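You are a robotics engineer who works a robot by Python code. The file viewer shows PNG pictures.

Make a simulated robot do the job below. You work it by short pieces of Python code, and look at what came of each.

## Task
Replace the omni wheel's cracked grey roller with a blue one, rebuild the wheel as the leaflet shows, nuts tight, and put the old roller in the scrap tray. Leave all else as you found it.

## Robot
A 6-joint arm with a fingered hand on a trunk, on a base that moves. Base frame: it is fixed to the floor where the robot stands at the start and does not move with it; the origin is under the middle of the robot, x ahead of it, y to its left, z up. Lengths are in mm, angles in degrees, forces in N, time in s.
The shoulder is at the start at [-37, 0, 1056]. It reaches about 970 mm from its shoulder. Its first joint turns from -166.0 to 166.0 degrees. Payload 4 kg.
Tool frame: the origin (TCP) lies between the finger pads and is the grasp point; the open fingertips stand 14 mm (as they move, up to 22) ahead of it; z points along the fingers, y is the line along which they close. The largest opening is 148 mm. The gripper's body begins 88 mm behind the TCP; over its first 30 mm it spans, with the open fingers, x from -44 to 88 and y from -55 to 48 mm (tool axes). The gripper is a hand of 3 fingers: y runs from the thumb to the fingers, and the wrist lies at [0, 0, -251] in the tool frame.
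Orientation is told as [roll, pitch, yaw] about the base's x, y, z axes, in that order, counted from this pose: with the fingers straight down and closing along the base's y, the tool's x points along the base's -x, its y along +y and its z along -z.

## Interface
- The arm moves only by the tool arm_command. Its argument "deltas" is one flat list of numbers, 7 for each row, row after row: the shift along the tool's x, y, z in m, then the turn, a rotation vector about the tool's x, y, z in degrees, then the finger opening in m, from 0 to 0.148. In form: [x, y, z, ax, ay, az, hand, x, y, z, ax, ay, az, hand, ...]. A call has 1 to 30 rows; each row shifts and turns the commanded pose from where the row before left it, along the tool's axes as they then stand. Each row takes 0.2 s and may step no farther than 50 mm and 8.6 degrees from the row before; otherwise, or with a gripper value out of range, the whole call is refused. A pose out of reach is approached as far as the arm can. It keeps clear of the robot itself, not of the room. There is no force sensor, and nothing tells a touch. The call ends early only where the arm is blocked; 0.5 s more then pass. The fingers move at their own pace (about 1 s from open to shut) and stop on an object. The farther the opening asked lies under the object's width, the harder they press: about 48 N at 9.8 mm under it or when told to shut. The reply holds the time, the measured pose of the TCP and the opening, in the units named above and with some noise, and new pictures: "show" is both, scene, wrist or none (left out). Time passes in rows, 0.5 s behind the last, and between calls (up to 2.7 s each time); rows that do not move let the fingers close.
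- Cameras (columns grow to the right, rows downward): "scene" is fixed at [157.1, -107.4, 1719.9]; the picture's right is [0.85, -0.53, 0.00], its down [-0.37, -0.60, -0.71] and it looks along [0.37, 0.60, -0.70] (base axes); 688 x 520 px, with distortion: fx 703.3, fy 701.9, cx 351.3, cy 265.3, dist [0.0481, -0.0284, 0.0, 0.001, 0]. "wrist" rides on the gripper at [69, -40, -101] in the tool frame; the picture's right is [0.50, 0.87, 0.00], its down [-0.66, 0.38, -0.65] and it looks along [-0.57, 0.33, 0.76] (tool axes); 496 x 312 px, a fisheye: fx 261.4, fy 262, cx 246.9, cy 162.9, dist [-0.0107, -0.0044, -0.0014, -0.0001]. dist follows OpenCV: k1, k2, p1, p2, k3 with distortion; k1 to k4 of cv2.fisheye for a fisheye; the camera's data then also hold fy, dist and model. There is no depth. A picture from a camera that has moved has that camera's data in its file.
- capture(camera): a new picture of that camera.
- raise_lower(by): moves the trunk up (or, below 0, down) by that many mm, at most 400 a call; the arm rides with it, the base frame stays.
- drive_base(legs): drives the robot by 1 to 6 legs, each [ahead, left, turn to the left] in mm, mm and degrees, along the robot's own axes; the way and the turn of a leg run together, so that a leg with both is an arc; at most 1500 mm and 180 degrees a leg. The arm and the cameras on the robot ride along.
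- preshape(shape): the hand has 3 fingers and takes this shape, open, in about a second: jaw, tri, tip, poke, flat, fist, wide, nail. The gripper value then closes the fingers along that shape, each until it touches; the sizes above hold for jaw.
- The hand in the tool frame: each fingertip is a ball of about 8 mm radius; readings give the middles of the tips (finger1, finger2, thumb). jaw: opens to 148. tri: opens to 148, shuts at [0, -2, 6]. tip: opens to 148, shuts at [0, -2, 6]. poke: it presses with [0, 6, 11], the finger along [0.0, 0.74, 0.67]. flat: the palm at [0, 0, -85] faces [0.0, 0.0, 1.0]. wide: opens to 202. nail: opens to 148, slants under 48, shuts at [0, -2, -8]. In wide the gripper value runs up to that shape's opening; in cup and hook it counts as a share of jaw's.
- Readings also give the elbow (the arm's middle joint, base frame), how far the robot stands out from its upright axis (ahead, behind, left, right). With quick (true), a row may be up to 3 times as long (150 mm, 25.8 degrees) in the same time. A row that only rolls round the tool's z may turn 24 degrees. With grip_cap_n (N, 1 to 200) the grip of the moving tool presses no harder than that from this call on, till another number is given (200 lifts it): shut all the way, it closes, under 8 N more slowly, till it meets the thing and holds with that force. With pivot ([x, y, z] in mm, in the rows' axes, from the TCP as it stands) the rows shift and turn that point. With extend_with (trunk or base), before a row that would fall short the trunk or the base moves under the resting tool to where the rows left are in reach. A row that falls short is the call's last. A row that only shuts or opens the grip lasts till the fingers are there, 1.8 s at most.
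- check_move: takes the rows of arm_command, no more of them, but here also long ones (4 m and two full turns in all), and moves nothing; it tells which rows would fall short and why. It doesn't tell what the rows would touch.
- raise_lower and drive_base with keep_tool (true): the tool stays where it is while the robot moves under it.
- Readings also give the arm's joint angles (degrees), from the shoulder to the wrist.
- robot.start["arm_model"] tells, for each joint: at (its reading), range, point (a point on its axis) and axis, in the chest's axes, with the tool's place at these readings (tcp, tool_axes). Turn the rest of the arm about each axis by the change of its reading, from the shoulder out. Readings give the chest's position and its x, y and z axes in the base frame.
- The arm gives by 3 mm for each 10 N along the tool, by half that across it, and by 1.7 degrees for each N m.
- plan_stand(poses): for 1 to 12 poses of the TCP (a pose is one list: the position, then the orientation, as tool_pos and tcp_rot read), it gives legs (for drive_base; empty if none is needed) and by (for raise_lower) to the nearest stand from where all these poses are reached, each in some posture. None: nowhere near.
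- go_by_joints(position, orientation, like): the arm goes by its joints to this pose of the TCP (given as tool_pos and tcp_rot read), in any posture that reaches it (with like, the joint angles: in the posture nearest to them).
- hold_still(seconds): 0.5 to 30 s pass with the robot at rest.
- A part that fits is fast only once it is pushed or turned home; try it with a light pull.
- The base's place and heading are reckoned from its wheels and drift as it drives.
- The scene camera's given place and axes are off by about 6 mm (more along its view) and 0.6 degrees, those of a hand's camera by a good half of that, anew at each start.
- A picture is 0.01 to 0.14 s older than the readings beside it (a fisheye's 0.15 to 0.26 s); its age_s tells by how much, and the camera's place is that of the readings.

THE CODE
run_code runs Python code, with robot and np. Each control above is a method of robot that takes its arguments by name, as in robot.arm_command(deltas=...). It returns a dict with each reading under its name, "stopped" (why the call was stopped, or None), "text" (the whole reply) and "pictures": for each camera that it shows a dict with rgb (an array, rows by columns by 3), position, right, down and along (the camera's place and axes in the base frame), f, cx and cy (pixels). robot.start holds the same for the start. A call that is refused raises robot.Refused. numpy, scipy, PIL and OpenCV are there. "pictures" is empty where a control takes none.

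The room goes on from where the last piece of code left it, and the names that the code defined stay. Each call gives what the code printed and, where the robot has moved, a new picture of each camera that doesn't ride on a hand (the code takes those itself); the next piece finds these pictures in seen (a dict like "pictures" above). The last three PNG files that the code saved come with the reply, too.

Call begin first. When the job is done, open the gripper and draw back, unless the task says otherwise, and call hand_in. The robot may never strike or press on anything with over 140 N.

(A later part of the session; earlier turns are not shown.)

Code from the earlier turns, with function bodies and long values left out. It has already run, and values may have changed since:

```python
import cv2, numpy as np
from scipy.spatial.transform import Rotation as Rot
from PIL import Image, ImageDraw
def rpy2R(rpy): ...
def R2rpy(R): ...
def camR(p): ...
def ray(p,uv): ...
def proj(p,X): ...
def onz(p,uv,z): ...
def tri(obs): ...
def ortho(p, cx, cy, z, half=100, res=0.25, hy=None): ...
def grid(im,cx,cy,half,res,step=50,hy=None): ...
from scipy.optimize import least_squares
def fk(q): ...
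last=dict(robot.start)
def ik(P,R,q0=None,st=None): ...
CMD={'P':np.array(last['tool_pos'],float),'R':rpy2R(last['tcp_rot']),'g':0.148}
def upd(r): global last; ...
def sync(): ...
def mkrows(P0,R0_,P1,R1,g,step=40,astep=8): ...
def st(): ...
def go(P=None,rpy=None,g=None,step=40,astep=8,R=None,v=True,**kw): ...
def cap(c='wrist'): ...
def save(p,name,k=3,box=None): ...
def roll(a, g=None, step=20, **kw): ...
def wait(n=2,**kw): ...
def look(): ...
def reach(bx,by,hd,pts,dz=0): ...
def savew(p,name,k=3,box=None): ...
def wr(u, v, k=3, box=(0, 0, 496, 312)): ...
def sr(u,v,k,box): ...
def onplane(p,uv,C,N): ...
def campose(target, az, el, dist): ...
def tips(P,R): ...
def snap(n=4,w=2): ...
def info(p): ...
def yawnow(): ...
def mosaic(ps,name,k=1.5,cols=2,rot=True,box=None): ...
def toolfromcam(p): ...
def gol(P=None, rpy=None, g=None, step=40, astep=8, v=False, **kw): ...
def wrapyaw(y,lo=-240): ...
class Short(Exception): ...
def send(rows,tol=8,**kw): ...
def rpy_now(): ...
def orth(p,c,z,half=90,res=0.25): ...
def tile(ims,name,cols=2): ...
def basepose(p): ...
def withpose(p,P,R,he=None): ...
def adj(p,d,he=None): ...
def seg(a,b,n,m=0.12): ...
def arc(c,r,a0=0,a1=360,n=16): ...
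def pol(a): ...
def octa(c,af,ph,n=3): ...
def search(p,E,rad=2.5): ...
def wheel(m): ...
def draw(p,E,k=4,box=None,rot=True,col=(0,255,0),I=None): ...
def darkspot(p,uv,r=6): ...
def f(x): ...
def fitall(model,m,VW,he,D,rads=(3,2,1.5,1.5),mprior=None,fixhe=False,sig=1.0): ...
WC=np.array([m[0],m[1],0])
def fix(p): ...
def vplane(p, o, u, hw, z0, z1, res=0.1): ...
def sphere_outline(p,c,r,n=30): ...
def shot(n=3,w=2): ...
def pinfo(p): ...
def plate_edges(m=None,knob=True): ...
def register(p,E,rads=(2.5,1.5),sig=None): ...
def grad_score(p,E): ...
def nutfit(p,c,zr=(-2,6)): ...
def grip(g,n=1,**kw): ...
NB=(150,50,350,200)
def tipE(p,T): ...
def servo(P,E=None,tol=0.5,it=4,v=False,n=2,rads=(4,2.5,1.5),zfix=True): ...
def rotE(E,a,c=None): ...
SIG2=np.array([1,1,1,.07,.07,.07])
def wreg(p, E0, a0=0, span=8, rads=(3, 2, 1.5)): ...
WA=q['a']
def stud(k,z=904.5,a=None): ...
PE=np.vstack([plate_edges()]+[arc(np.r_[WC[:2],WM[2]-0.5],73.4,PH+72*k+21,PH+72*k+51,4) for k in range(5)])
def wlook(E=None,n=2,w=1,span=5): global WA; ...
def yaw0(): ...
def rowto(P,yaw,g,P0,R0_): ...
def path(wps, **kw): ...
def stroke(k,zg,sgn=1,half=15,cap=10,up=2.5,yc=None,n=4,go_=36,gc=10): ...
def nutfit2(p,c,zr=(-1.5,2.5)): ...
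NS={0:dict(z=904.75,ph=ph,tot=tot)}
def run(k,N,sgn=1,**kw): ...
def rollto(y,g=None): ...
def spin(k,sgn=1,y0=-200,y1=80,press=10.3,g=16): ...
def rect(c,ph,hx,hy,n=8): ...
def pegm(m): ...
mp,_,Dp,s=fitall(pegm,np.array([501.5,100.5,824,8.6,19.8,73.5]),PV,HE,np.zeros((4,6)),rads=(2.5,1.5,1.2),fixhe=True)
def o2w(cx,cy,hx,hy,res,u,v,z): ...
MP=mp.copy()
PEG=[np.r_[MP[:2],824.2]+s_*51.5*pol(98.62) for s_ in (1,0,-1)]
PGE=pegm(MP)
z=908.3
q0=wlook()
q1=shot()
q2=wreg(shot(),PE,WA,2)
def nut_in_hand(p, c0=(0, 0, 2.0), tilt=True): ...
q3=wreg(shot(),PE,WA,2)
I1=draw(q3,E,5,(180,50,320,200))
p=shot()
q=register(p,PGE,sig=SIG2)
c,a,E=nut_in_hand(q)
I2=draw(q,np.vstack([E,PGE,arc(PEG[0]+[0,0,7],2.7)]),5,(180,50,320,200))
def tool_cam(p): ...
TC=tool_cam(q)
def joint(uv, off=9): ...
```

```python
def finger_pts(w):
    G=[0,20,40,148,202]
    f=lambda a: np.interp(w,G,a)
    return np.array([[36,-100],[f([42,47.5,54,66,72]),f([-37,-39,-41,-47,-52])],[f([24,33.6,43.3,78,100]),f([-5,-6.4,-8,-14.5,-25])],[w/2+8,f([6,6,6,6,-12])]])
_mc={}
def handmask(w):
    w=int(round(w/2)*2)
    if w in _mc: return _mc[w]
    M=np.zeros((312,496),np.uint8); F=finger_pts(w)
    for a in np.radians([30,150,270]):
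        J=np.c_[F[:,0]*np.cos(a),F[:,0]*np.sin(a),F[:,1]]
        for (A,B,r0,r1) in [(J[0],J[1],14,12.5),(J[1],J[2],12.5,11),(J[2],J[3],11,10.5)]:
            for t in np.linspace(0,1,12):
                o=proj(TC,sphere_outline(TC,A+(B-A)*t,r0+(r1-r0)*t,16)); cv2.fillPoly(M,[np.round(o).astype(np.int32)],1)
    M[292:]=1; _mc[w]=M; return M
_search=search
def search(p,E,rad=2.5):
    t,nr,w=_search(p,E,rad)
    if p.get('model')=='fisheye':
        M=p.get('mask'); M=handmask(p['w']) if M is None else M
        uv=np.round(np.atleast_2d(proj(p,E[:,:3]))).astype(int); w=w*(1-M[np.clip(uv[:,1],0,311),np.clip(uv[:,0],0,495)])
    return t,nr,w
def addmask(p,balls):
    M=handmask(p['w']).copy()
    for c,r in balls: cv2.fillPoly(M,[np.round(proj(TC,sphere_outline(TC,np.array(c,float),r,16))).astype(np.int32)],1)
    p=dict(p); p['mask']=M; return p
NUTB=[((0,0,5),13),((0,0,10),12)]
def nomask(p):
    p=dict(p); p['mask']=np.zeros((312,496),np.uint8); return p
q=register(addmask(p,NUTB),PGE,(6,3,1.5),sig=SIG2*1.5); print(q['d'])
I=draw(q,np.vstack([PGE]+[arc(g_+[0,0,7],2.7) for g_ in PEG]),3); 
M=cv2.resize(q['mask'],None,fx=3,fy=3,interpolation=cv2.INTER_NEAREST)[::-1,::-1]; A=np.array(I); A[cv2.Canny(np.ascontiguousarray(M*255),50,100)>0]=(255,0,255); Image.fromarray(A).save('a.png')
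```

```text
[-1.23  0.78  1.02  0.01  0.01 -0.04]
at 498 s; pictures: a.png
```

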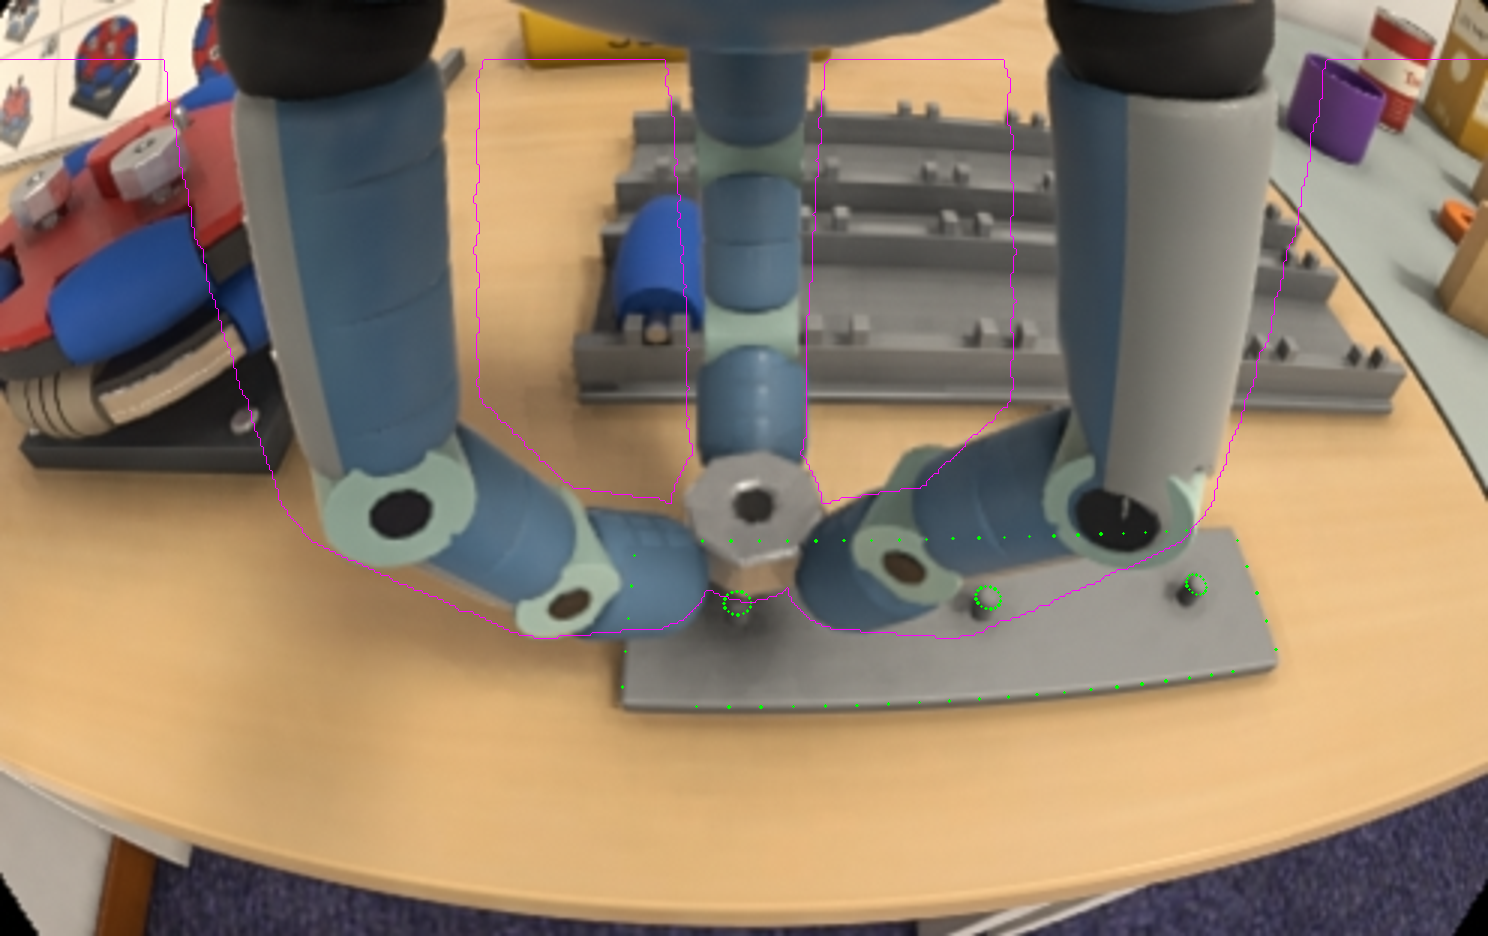

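```python
def plook(n=2,w=1):
    q=register(addmask(shot(n,w),NUTB),PGE,(5,2.5,1.5),sig=SIG2*1.2); CMD['P']=q['P'].copy(); return q
def align(target,c,lookf,tol=0.35,it=5,ztol=1.0):
    # bring tool-frame point c to world target
    for i in range(it):
        q=lookf(); e=q['P']+q['R']@c-target
        print('  align',e.round(2))
        if (np.abs(e[:2]).max()<tol and abs(e[2])<ztol) or i==it-1: break
        gol(CMD['P']-e*np.array([.85,.85,.85]))
    return q
CMD['P']=q['P'].copy()
cb=np.array([0,-1.1,17.6])
gol(PEG[0]+[0,0,10]-CMD['R']@cb,step=8); q=align(PEG[0]+[0,0,9],cb,plook)
ims=[q]; print(nut_in_hand(nomask(q))[:2])
for dz in (-3,-3):
    gol(CMD['P']+[0,0,dz],step=1.5); q=plook(); ims.append(q); print(q['P']+q['R']@cb-PEG[0],nut_in_hand(nomask(q))[:2],last['fingertips'])
mosaic(ims,'a.png',3.5,2,box=NB)
```

```text
align [-0.29  1.27  0.17]
  align [ 0.16 -0.29 -0.05]
(array([-0.42, -0.86,  1.85]), array([20.76, -1.96,  1.02]))
[ 0.44 -0.28  5.61] (array([-0.35, -0.94,  1.53]), array([20.78, -1.79,  1.35])) [[15.5, 7.9, 4.3], [-15.0, 8.5, 6.0], [0.0, -18.5, 5.5]]
[ 0.69 -0.89  2.01] (array([ 0.59, -1.25,  1.11]), array([21.25, -2.75,  0.49])) [[14.8, 8.1, 5.6], [-15.0, 7.9, 5.5], [0.0, -18.5, 5.5]]
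at 503 s; pictures: scene, a.png
```

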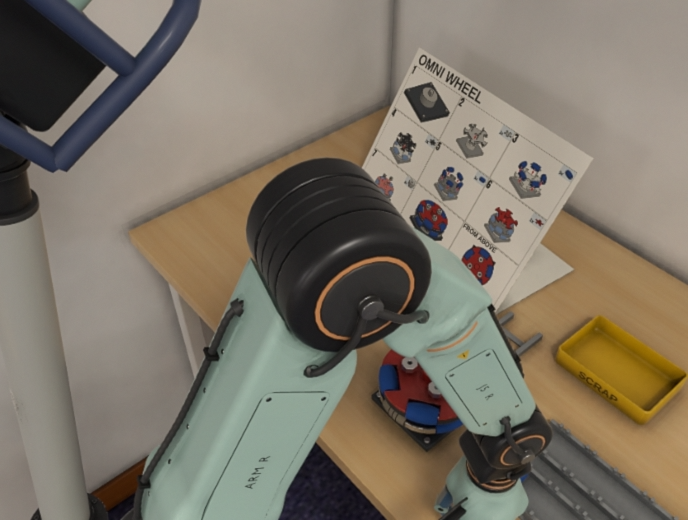

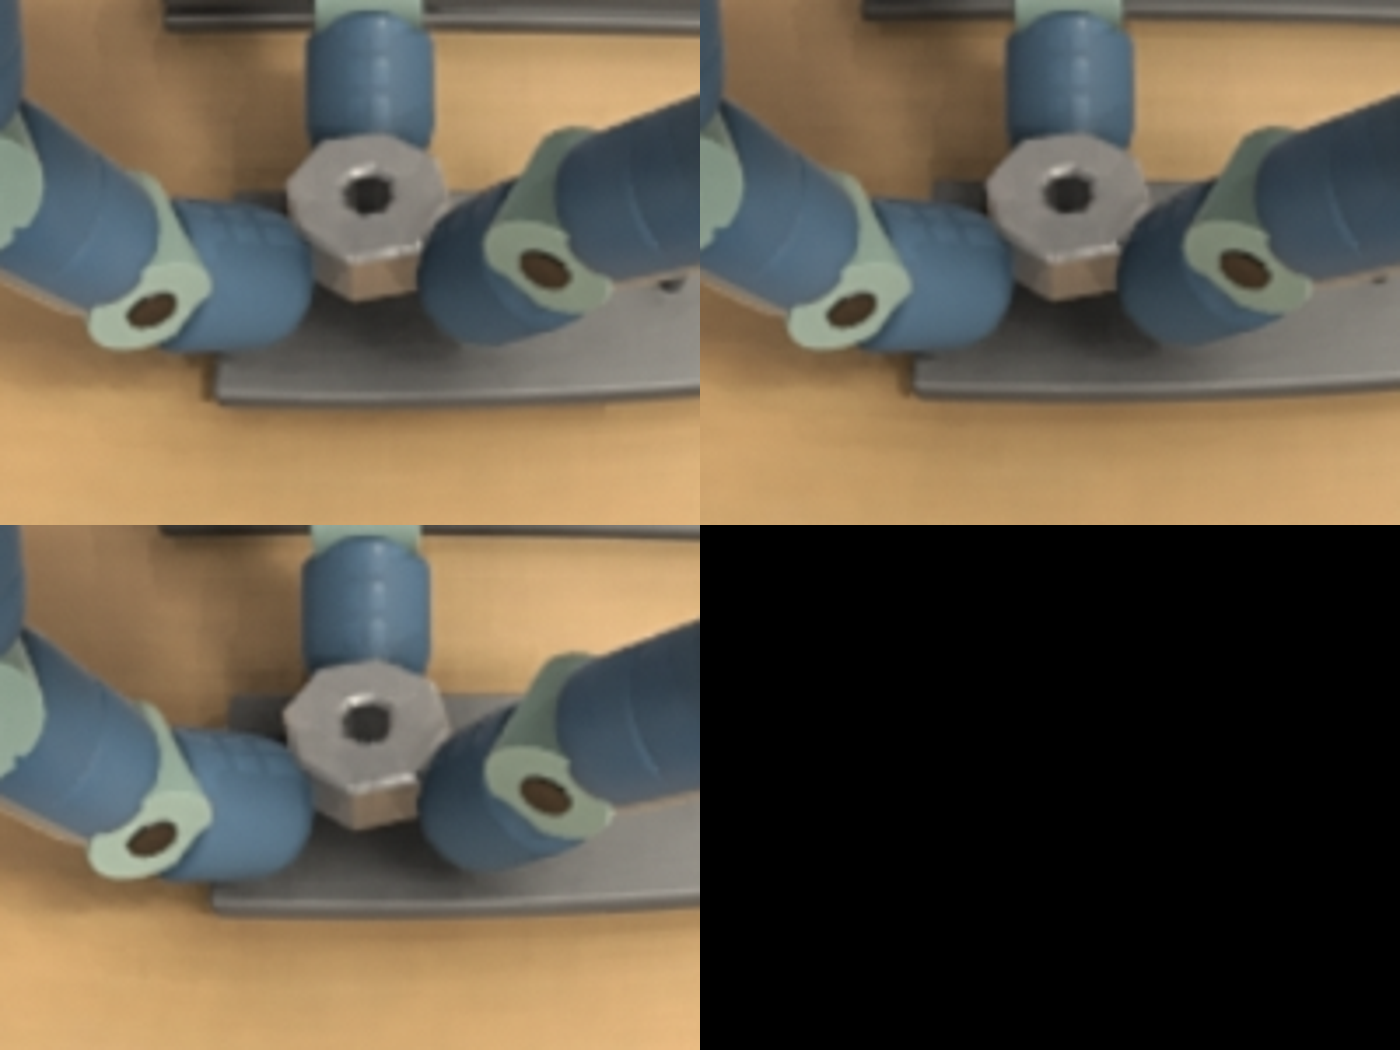

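```python
gol(CMD['P']+[-0.4,0.5,-1.7]); grip(38); gol(CMD['P']+[0,0,25],step=8); qa=plook(); print(nutfit2(nomask(qa),PEG[0]+[0,0,16]))
gol(CMD['P']+[0,0,90]); gol(stud(1,955),[0,0,yaw0()]); gol(stud(1,925)); q=wlook()
s_,z,ph=nutfit2(nomask(q),stud(1,904.3)); NS[1]=dict(z=z,ph=ph,tot=0); print(NS[1])
_nutfit2=nutfit2
def nutfit2(p,c,zr=(-1.5,2.5)): return _nutfit2(nomask(p),c,zr)
gol(stud(1,912),step=8); wlook()
NS[1]['z']-=1; q=run(1,1,cap=25); NS[1]['z']=904.3; q=run(1,1)
qs=[qa,q,spin(1,press=10.8,g=14)]
mosaic(qs,'a.png',3.5,2,box=NB)
```

```text
(np.float32(7.545954), np.float64(840.2036307448124), np.float64(23.61931330041866))
{'z': np.float64(904.2232884428789), 'ph': np.float64(7.315882789234124), 'tot': 0}
0 grip [19.9 15.8  5. ] WA 0.3 off [0.9 0.6 4.6] z 904.16 turn 29 tot 29 sc 10.6
wall 17.36097526550293
0 grip [18.4 16.9  5.7] WA 0.2 off [-0.2 -0.3  6.7] z 904.24 turn 26 tot 55 sc 10.4
wall 15.75394868850708
grip [14.7 15.   6.1 11.7] WA 0.2 z 905.23 turn 252 tot 307 sc 10.2
at 533 s; pictures: scene, a.png
```

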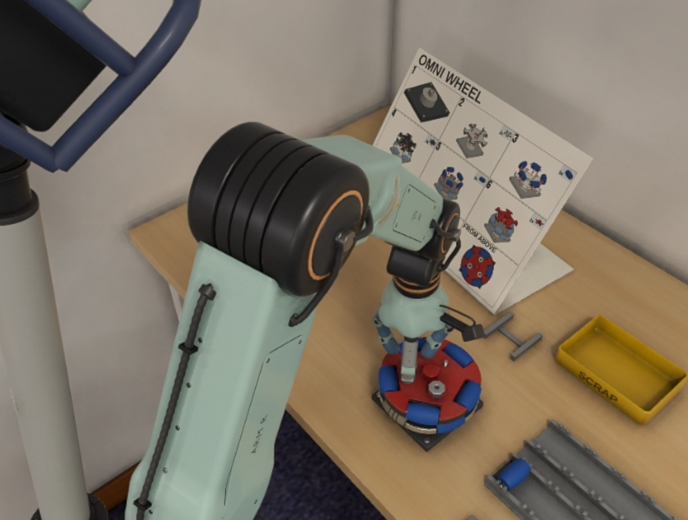

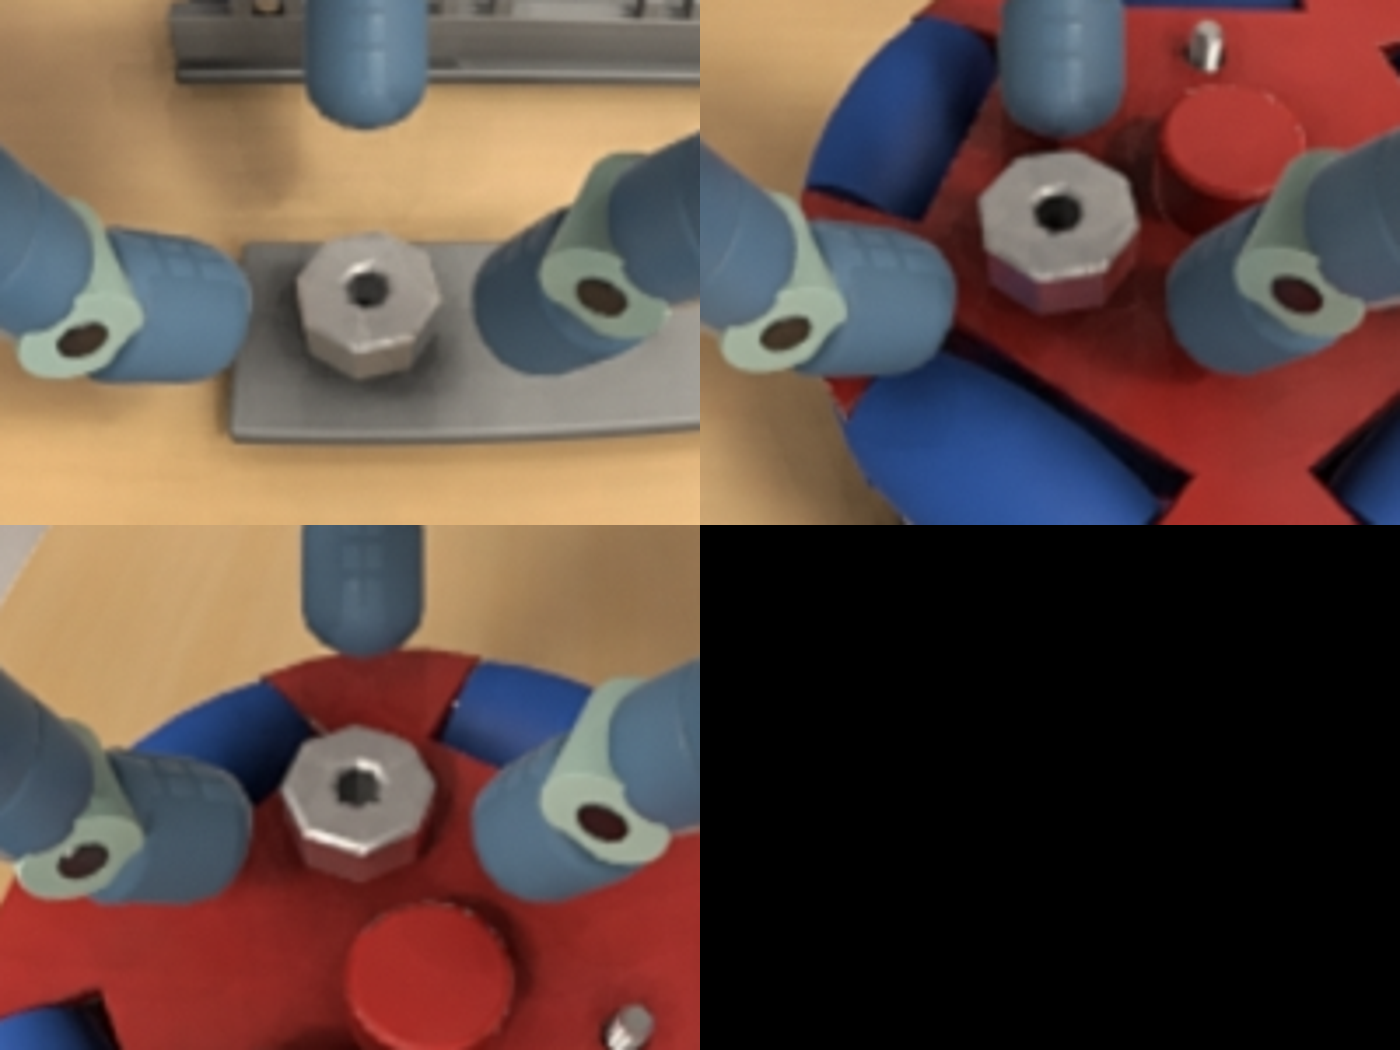

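```python
qs=[]
for i in range(8):
    z0=NS[1]['z']; qs.append(spin(1,press=10.3,g=15))
    if NS[1]['z']-z0<0.3 and NS[1]['z']>907.3: break
mosaic(qs[-2:],'a.png',3.5,2,box=NB)
```

```text
grip [15.9 16.3  6.  11.8] WA 0.2 z 905.94 turn 259 tot 567 sc 10.7
grip [15.2 15.7  5.8 12.6] WA 0.2 z 906.70 turn 280 tot 846 sc 10.3
grip [14.8 14.7  5.8 12.2] WA 0.3 z 907.25 turn 244 tot 1091 sc 10.6
grip [14.7 15.6  5.7 11.9] WA 0.2 z 908.01 turn 262 tot 1353 sc 10.6
grip [14.7 15.2  6.4 12.8] WA 0.3 z 908.07 turn 272 tot 1625 sc 10.1
at 583 s; pictures: scene, a.png
```

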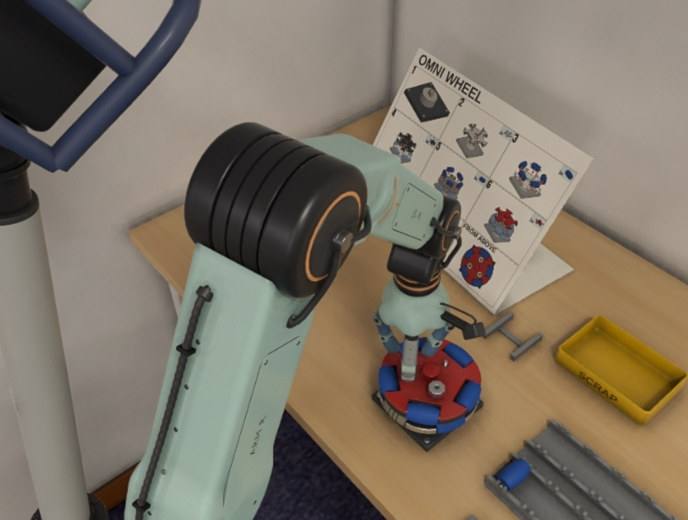

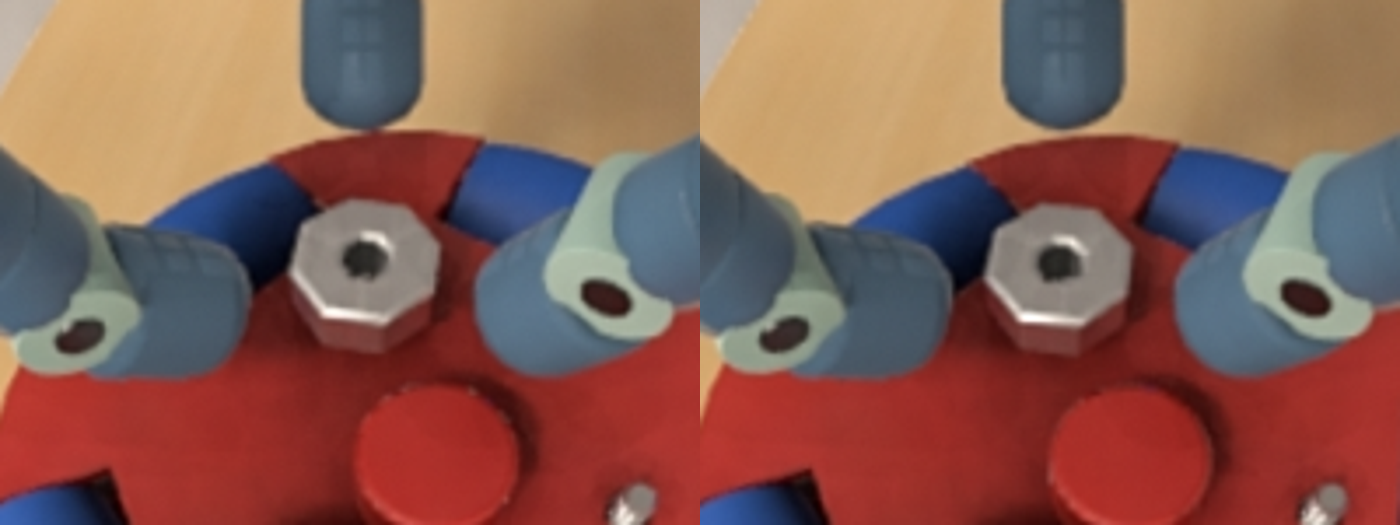

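```python
spin(1,press=10.3,g=15)
def picknut(k):
    z=NS[k]['z']; grip(38); gol(stud(k,z+19)); rollto(yaw0()); wlook()
    gol(stud(k,z+8),step=8); wlook(); gol(stud(k,z+2.5)); q0=wlook(); print(q0['P']-stud(k,z))
    grip(10,2,grip_cap_n=10)
    gol(CMD['P']+[0,0,4],step=2); p=shot(); q2=wreg(addmask(p,NUTB),PE,WA,2); r=nutfit2(q2,stud(k,z+3),(-3,3)); print('d',q2['d'],'P',q2['P'],r)
    assert r[1]>z+2.5 and abs(q2['d'][2])<2.2
    gol(CMD['P']+[0,0,20],step=5); q3=shot(); c,a,E=nut_in_hand(nomask(q3),(0,0,q2['P'][2]-r[1])); print('in hand',c,a)
    return c,q3
def pegnut(j,c):
    gol([CMD['P'][0],CMD['P'][1],955]); gol([PEG[j][0],PEG[j][1],955],[0,0,-21.4]); gol(PEG[j]+[0,0,40]); plook()
    cb=c+[0,0,16]
    gol(PEG[j]+[0,0,10]-CMD['R']@cb,step=8); q=align(PEG[j]+[0,0,9],cb,plook); c0=nut_in_hand(nomask(q),c)[0]
    for dz in (5.5,2.2):
        gol(PEG[j]+[0,0,dz]-CMD['R']@cb,step=1.5); q=plook(); c1,a,_=nut_in_hand(nomask(q),c); print(q['P']+q['R']@cb-PEG[j],c1,a)
        assert np.linalg.norm(c1-c0)<2.3 and np.abs(a[1:]).max()<7
    gol(PEG[j]+[0,0,0.3]-CMD['R']@cb); grip(38); gol(CMD['P']+[0,0,25],step=8); qa=plook(); print(nutfit2(qa,PEG[j]+[0,0,16]))
    gol(CMD['P']+[0,0,90]); return qa
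c,q3=picknut(1); qa=pegnut(1,c)
mosaic([q3,qa],'a.png',3.5,2,box=NB)
```

```text
grip [14.4 15.8  6.1 11.5] WA 0.3 z 908.96 turn 276 tot 1901 sc 10.5
[ 0.   -0.29  2.56]
d [ 0.71  0.31  0.15 -0.01 -0.    0.  ] P [546.07 376.75 915.15] (np.float32(6.8496485), np.float64(913.6821779810532), np.float64(28.242515863887817))
in hand [ 0.2  -0.26  1.6 ] [15.97 -1.03  1.21]
  align [ 0.06 -0.46 -0.12]
  align [ 0.15 -0.46 -0.03]
  align [ 0.11 -0.48  0.04]
  align [ 0.18 -0.61 -0.1 ]
  align [0.45 0.58 0.9 ]
[-1.54 -0.23  4.17] [-0.52  0.11  1.86] [13.47 -0.37  1.72]
[0.02 0.27 1.81] [ 0.16 -0.1   1.76] [19.79 -0.18  1.33]
(np.float32(6.6882615), np.float64(839.5688008065499), np.float64(23.402201446838944))
at 616 s; pictures: scene, a.png
```

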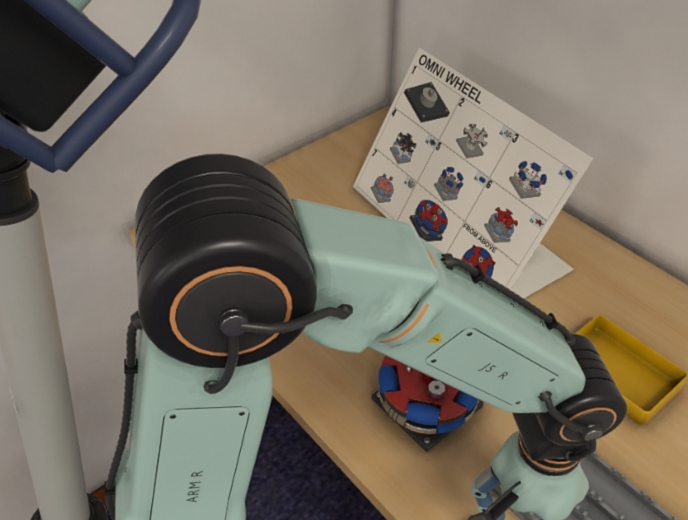

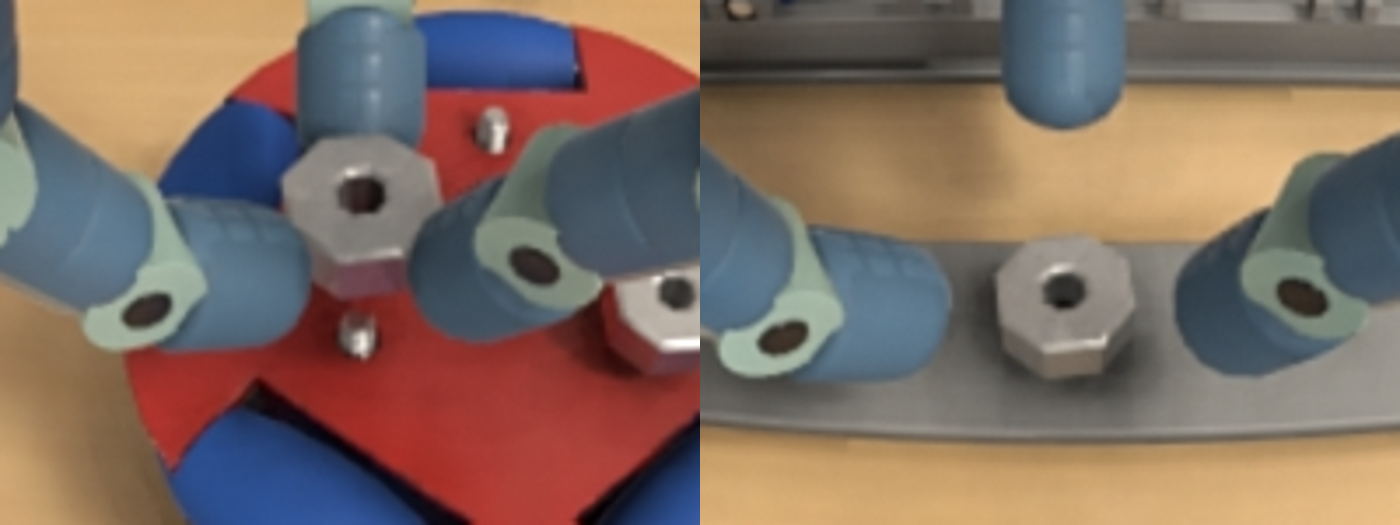

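```python
gol(stud(2,955),[0,0,yaw0()]); gol(stud(2,925)); q=wlook()
s_,z,ph=nutfit2(q,stud(2,904.3)); NS[2]=dict(z=z,ph=ph,tot=0); print(NS[2])
gol(stud(2,912),step=8); wlook()
NS[2]['z']-=1; q=run(2,1,cap=25); NS[2]['z']=904.3; q=run(2,1)
qs=[]
for i in range(7):
    qs.append(spin(2,press=10.8 if i==0 else 10.3,g=14 if i==0 else 15))
mosaic(qs[-2:],'a.png',3.5,2,box=NB)
```

```text
{'z': np.float64(904.0938749482602), 'ph': np.float64(9.060415472378672), 'tot': 0}
0 grip [22.4 15.9  4.6] WA 1.2 off [ 0.1 -0.2  5.6] z 904.00 turn 28 tot 28 sc 9.4
wall 16.275108575820923
0 grip [19.7 17.3  6. ] WA 1.1 off [-0.3 -0.5  5.6] z 904.08 turn 24 tot 53 sc 9.4
wall 14.700539350509644
grip [13.8 15.1  6.2 12. ] WA 1.2 z 905.48 turn 261 tot 314 sc 10.3
grip [15.9 13.1  4.4 12.6] WA 2.4 z 906.16 turn 253 tot 566 sc 10.1
grip [14.7 15.5  5.9 11.2] WA 2.4 z 906.83 turn 255 tot 821 sc 9.9
grip [16.9 13.2  4.2 12.5] WA 3.2 z 907.54 turn 251 tot 1072 sc 9.8
grip [15.3 15.4  5.8 12.6] WA 3.2 z 908.25 turn 288 tot 1360 sc 10.0
grip [15.4 15.3  6.4 11.5] WA 3.2 z 908.80 turn 259 tot 1619 sc 9.7
grip [14.9 15.   5.7 11.7] WA 3.3 z 908.53 turn 268 tot 1887 sc 9.8
at 704 s; pictures: scene, a.png
```

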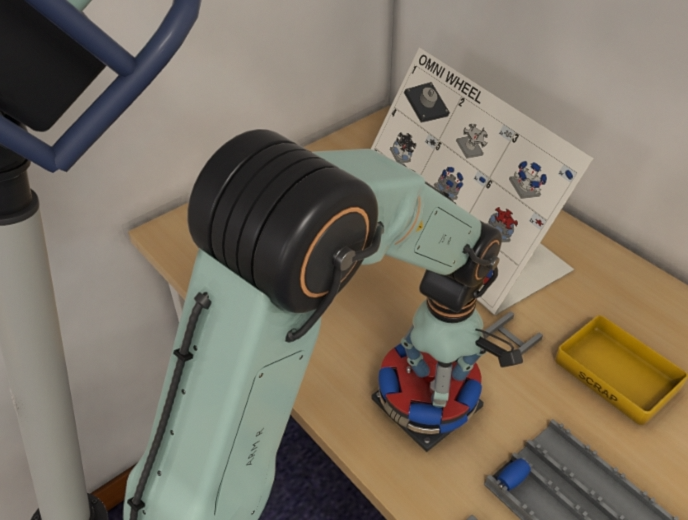

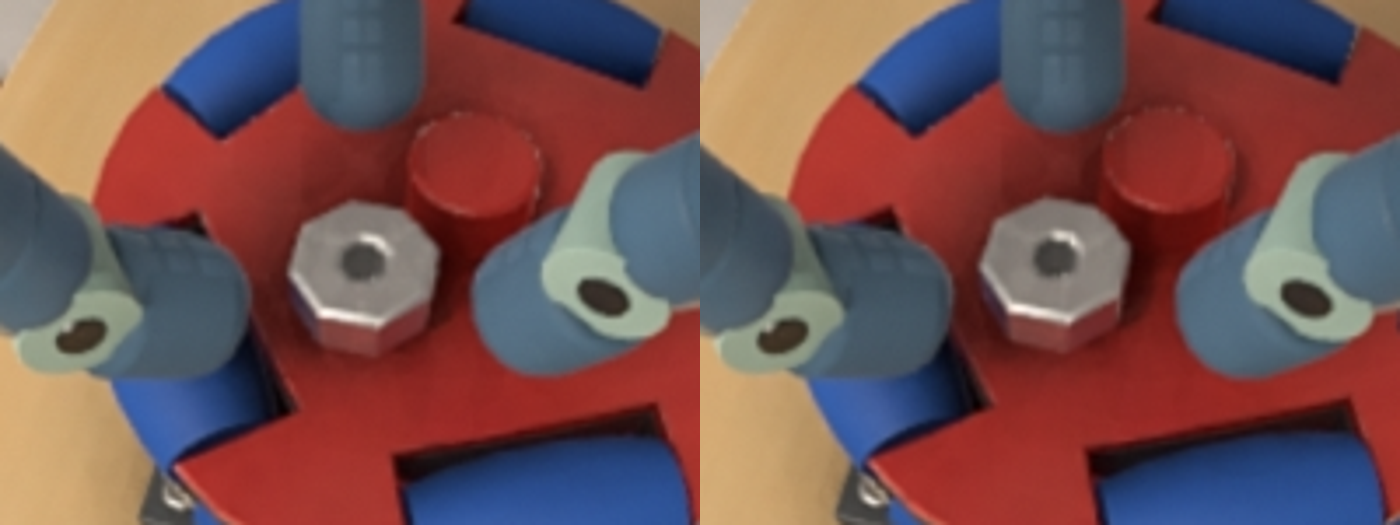

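```python
c,q3=picknut(2); qa=pegnut(2,c)
gol([565,352,960],g=148); 
TV=[]
for y in (-20,-110,-200):
    gol([565,352,940]); rollto(y); TV.append(wlook(n=3))
rollto(-20)
HV=[]
for P,y in [((735,370,915),-20),((735,370,915),-120),((735,370,915),70),((770,280,930),-40)]:
    gol([P[0],P[1],940]); gol(P); rollto(y); HV.append(shot())
gol([600,500,960],[0,0,0]); HV.append(shot())
tile([draw(q,np.vstack([rotE(PE,q['a'])]+[arc(stud(k,896.5),2.5) for k in range(3)]),3,(130,20,370,220)) for q in TV]+[Image.fromarray(qa['rgb']).crop((130,60,370,260)).rotate(180).resize((720,600),Image.BICUBIC)],'a.png')
tile([grid(ortho(p,760,380,832,80,0.25,80),760,380,80,0.25,20) for p in HV[:4]],'b.png'); savew(HV[4],'c.png',2.5)
```

```text
[ 0.77 -0.47  2.28]
d [0.3  1.36 0.31 0.   0.01 0.  ] P [555.69 322.76 914.72] (np.float32(4.254073), np.float64(912.7855284487104), np.float64(4.648428805874665))
in hand [1.03 0.64 1.09] [ 3.14 -0.66  1.15]
  align [-0.74  1.2   1.11]
  align [-0.39 -0.23  0.  ]
  align [0.03 0.45 0.15]
  align [-0.03  0.4   0.13]
  align [ 0.23 -0.09 -0.26]
[1.93 0.77 5.28] [1.32 0.31 0.59] [ 0.55 -0.52  2.  ]
[-0.65  0.36  2.57] [0.84 0.61 1.2 ] [ 2.68 -0.02  0.74]
(np.float32(7.6947865), np.float64(839.2046333092397), np.float64(4.192373448964557))
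at 753 s; pictures: scene, a.png, b.png, c.png
```

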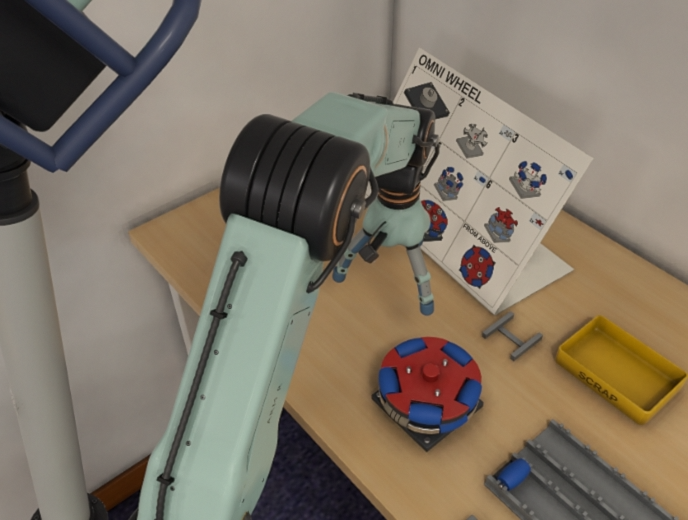

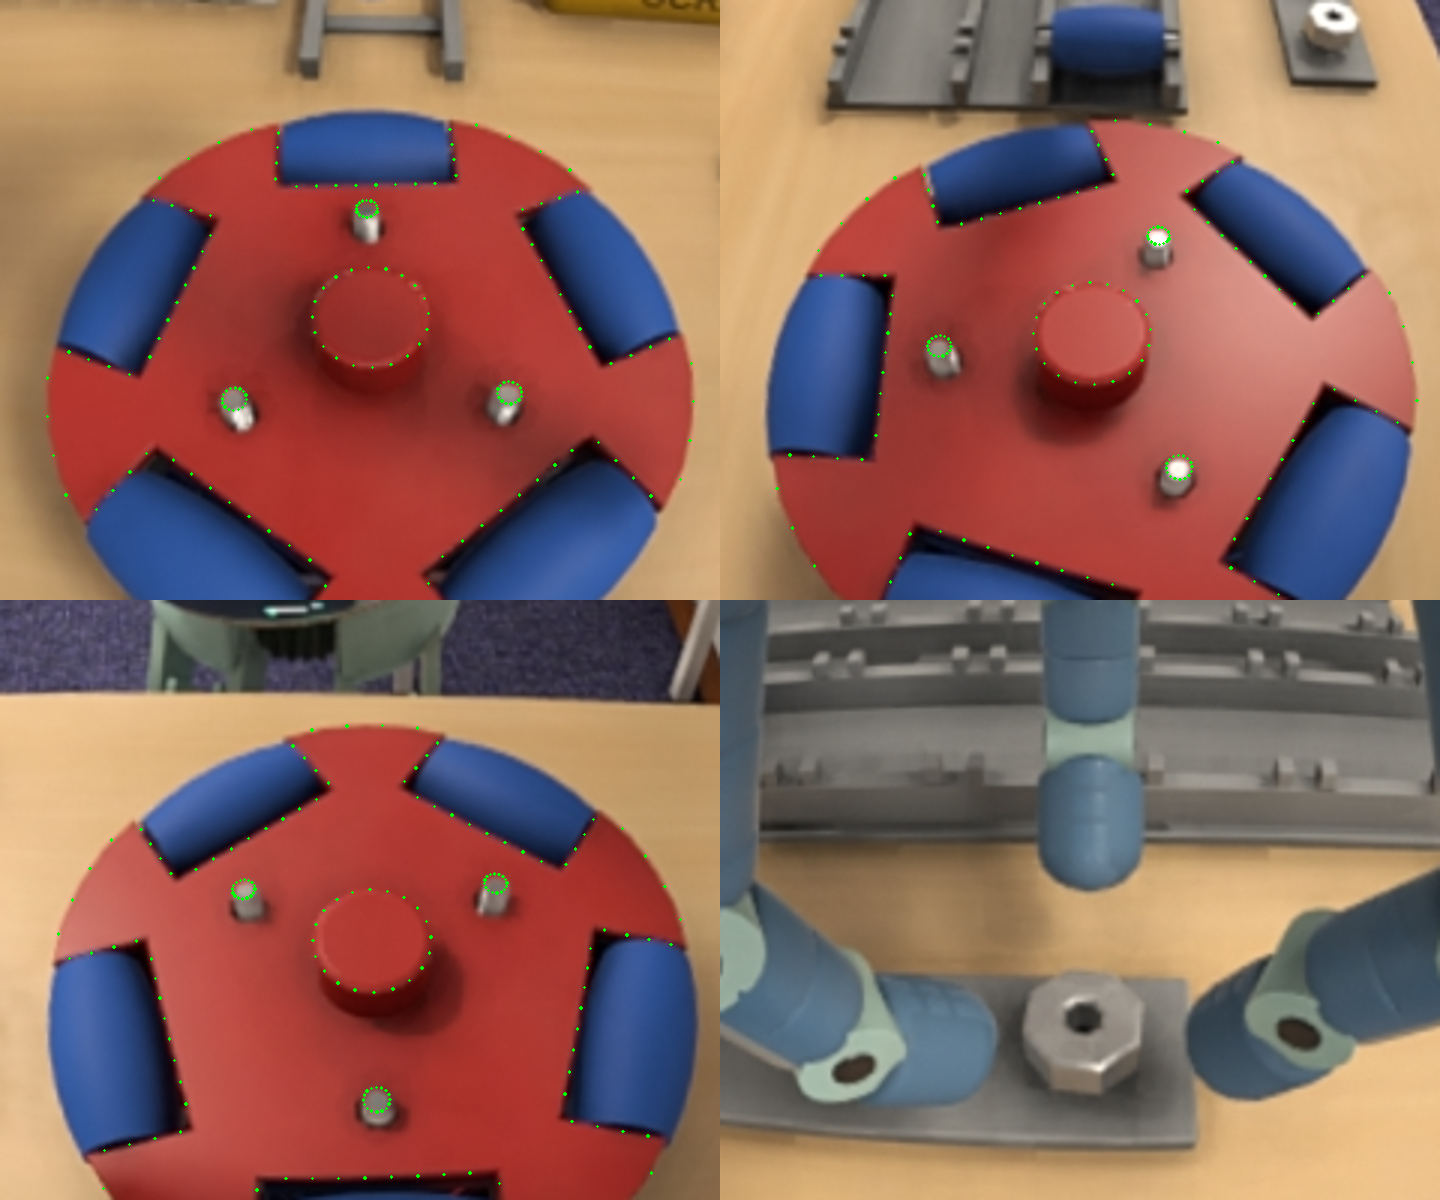

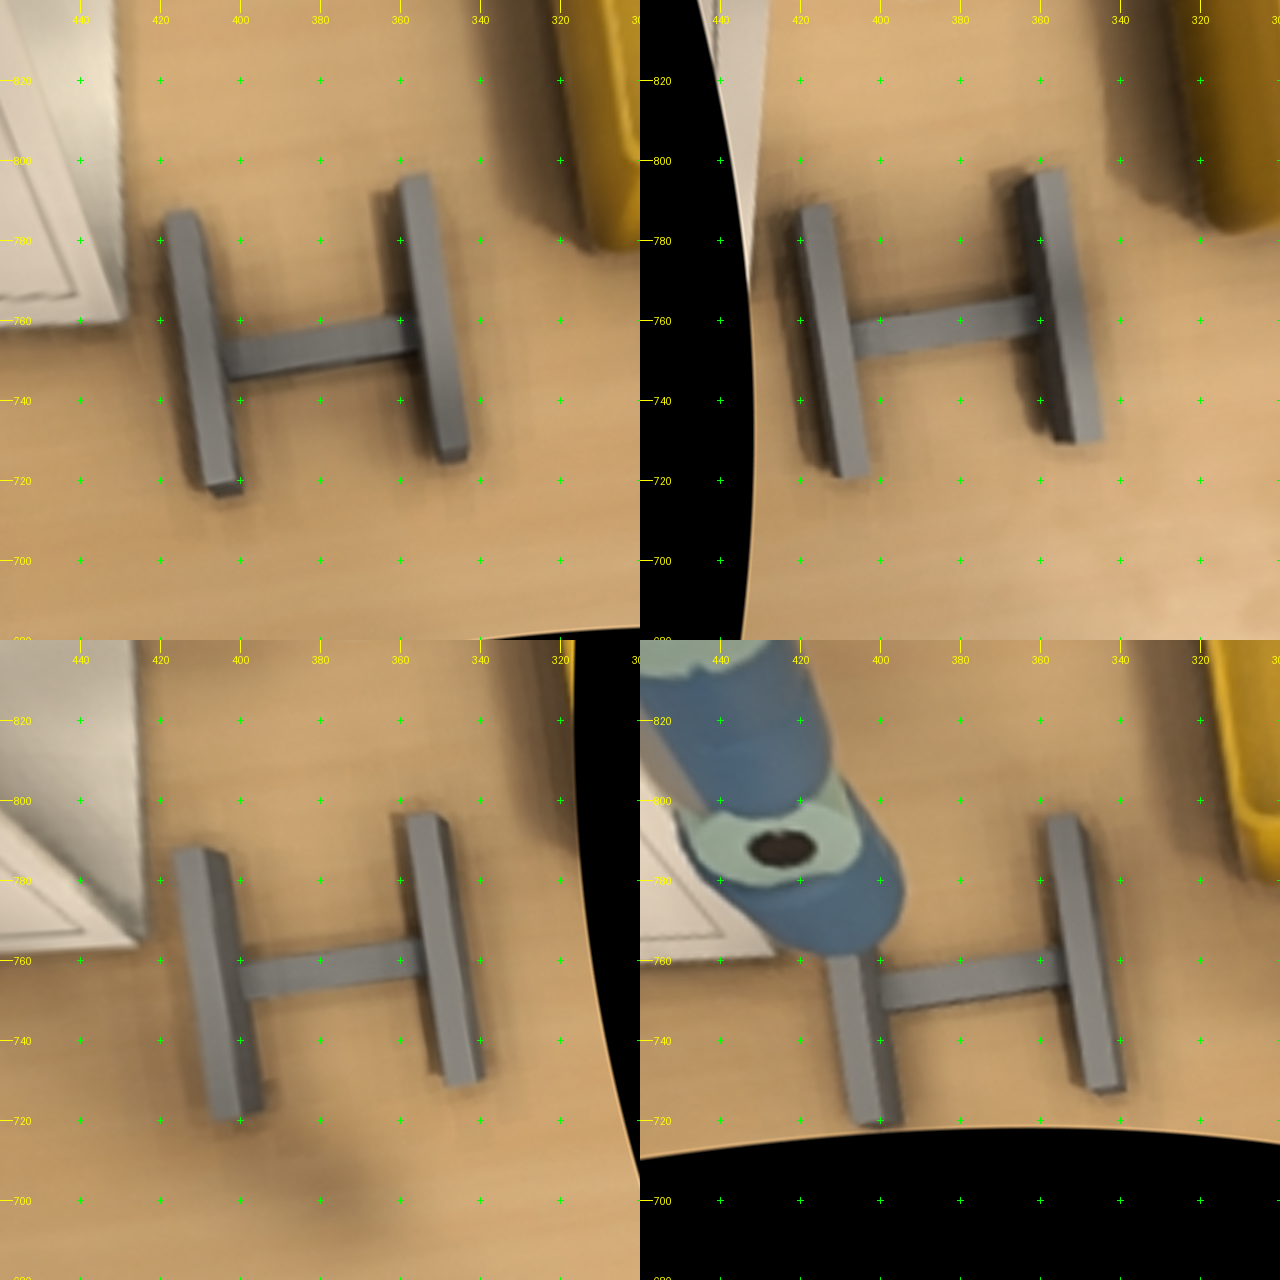

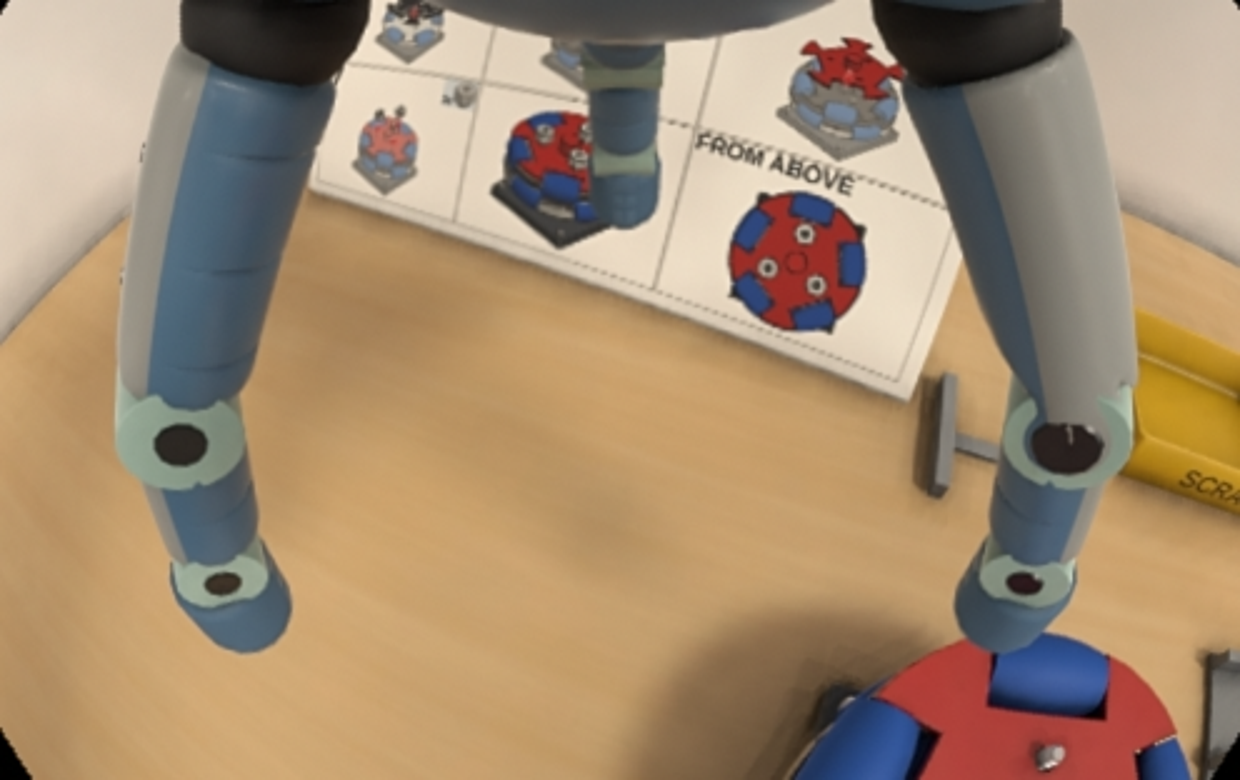

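```python
KC=np.r_[WC[:2],0]
gol([565,352,960],[0,0,yaw0()-60],g=40); gol(KC+[0,0,925]); wlook(); gol(KC+[0,0,910],step=8); wlook(); gol(KC+[0,0,904.5]); q0=wlook(); print(q0['P'],WA,last['fingertips'])
grip(10,2,grip_cap_n=18); q1=wlook(); pinfo(q1); RG0=q1; WA_red=WA
gol(CMD['P']+[0,0,5],step=1.5); q2=shot(); pinfo(q2)
gol(CMD['P']+[0,0,15],step=2.5); q3=shot(); pinfo(q3)
mosaic([q1,q3],'a.png',3,1,box=(70,0,430,230))
```

```text
[566.22 351.97 904.83] 3.304283106550537 [[24.3, 13.9, 6.3], [-24.0, 14.5, 5.2], [0.4, -27.5, 5.8]]
P [565.37 352.26 904.04] [ -0.04  -0.19 -77.64] err [-0.85  0.29 -0.79] w 18.4 tips [[13.1, 6.6, 4.7], [-13.0, 7.0, 3.9], [-0.1, -13.2, 3.7]]
P [565.07 351.53 908.69] [ -0.21  -0.24 -77.64] err [-0.3  -0.73 -0.35] w 17.7 tips [[11.4, 7.0, 5.0], [-13.0, 7.0, 3.9], [0.2, -12.3, 3.5]]
P [564.53 351.05 924.15] [ -0.16  -0.18 -77.54] err [-0.84 -1.21  0.11] w 17.6 tips [[11.8, 6.6, 5.3], [-13.0, 7.0, 3.9], [0.2, -12.3, 3.5]]
at 763 s; pictures: scene, a.png
```

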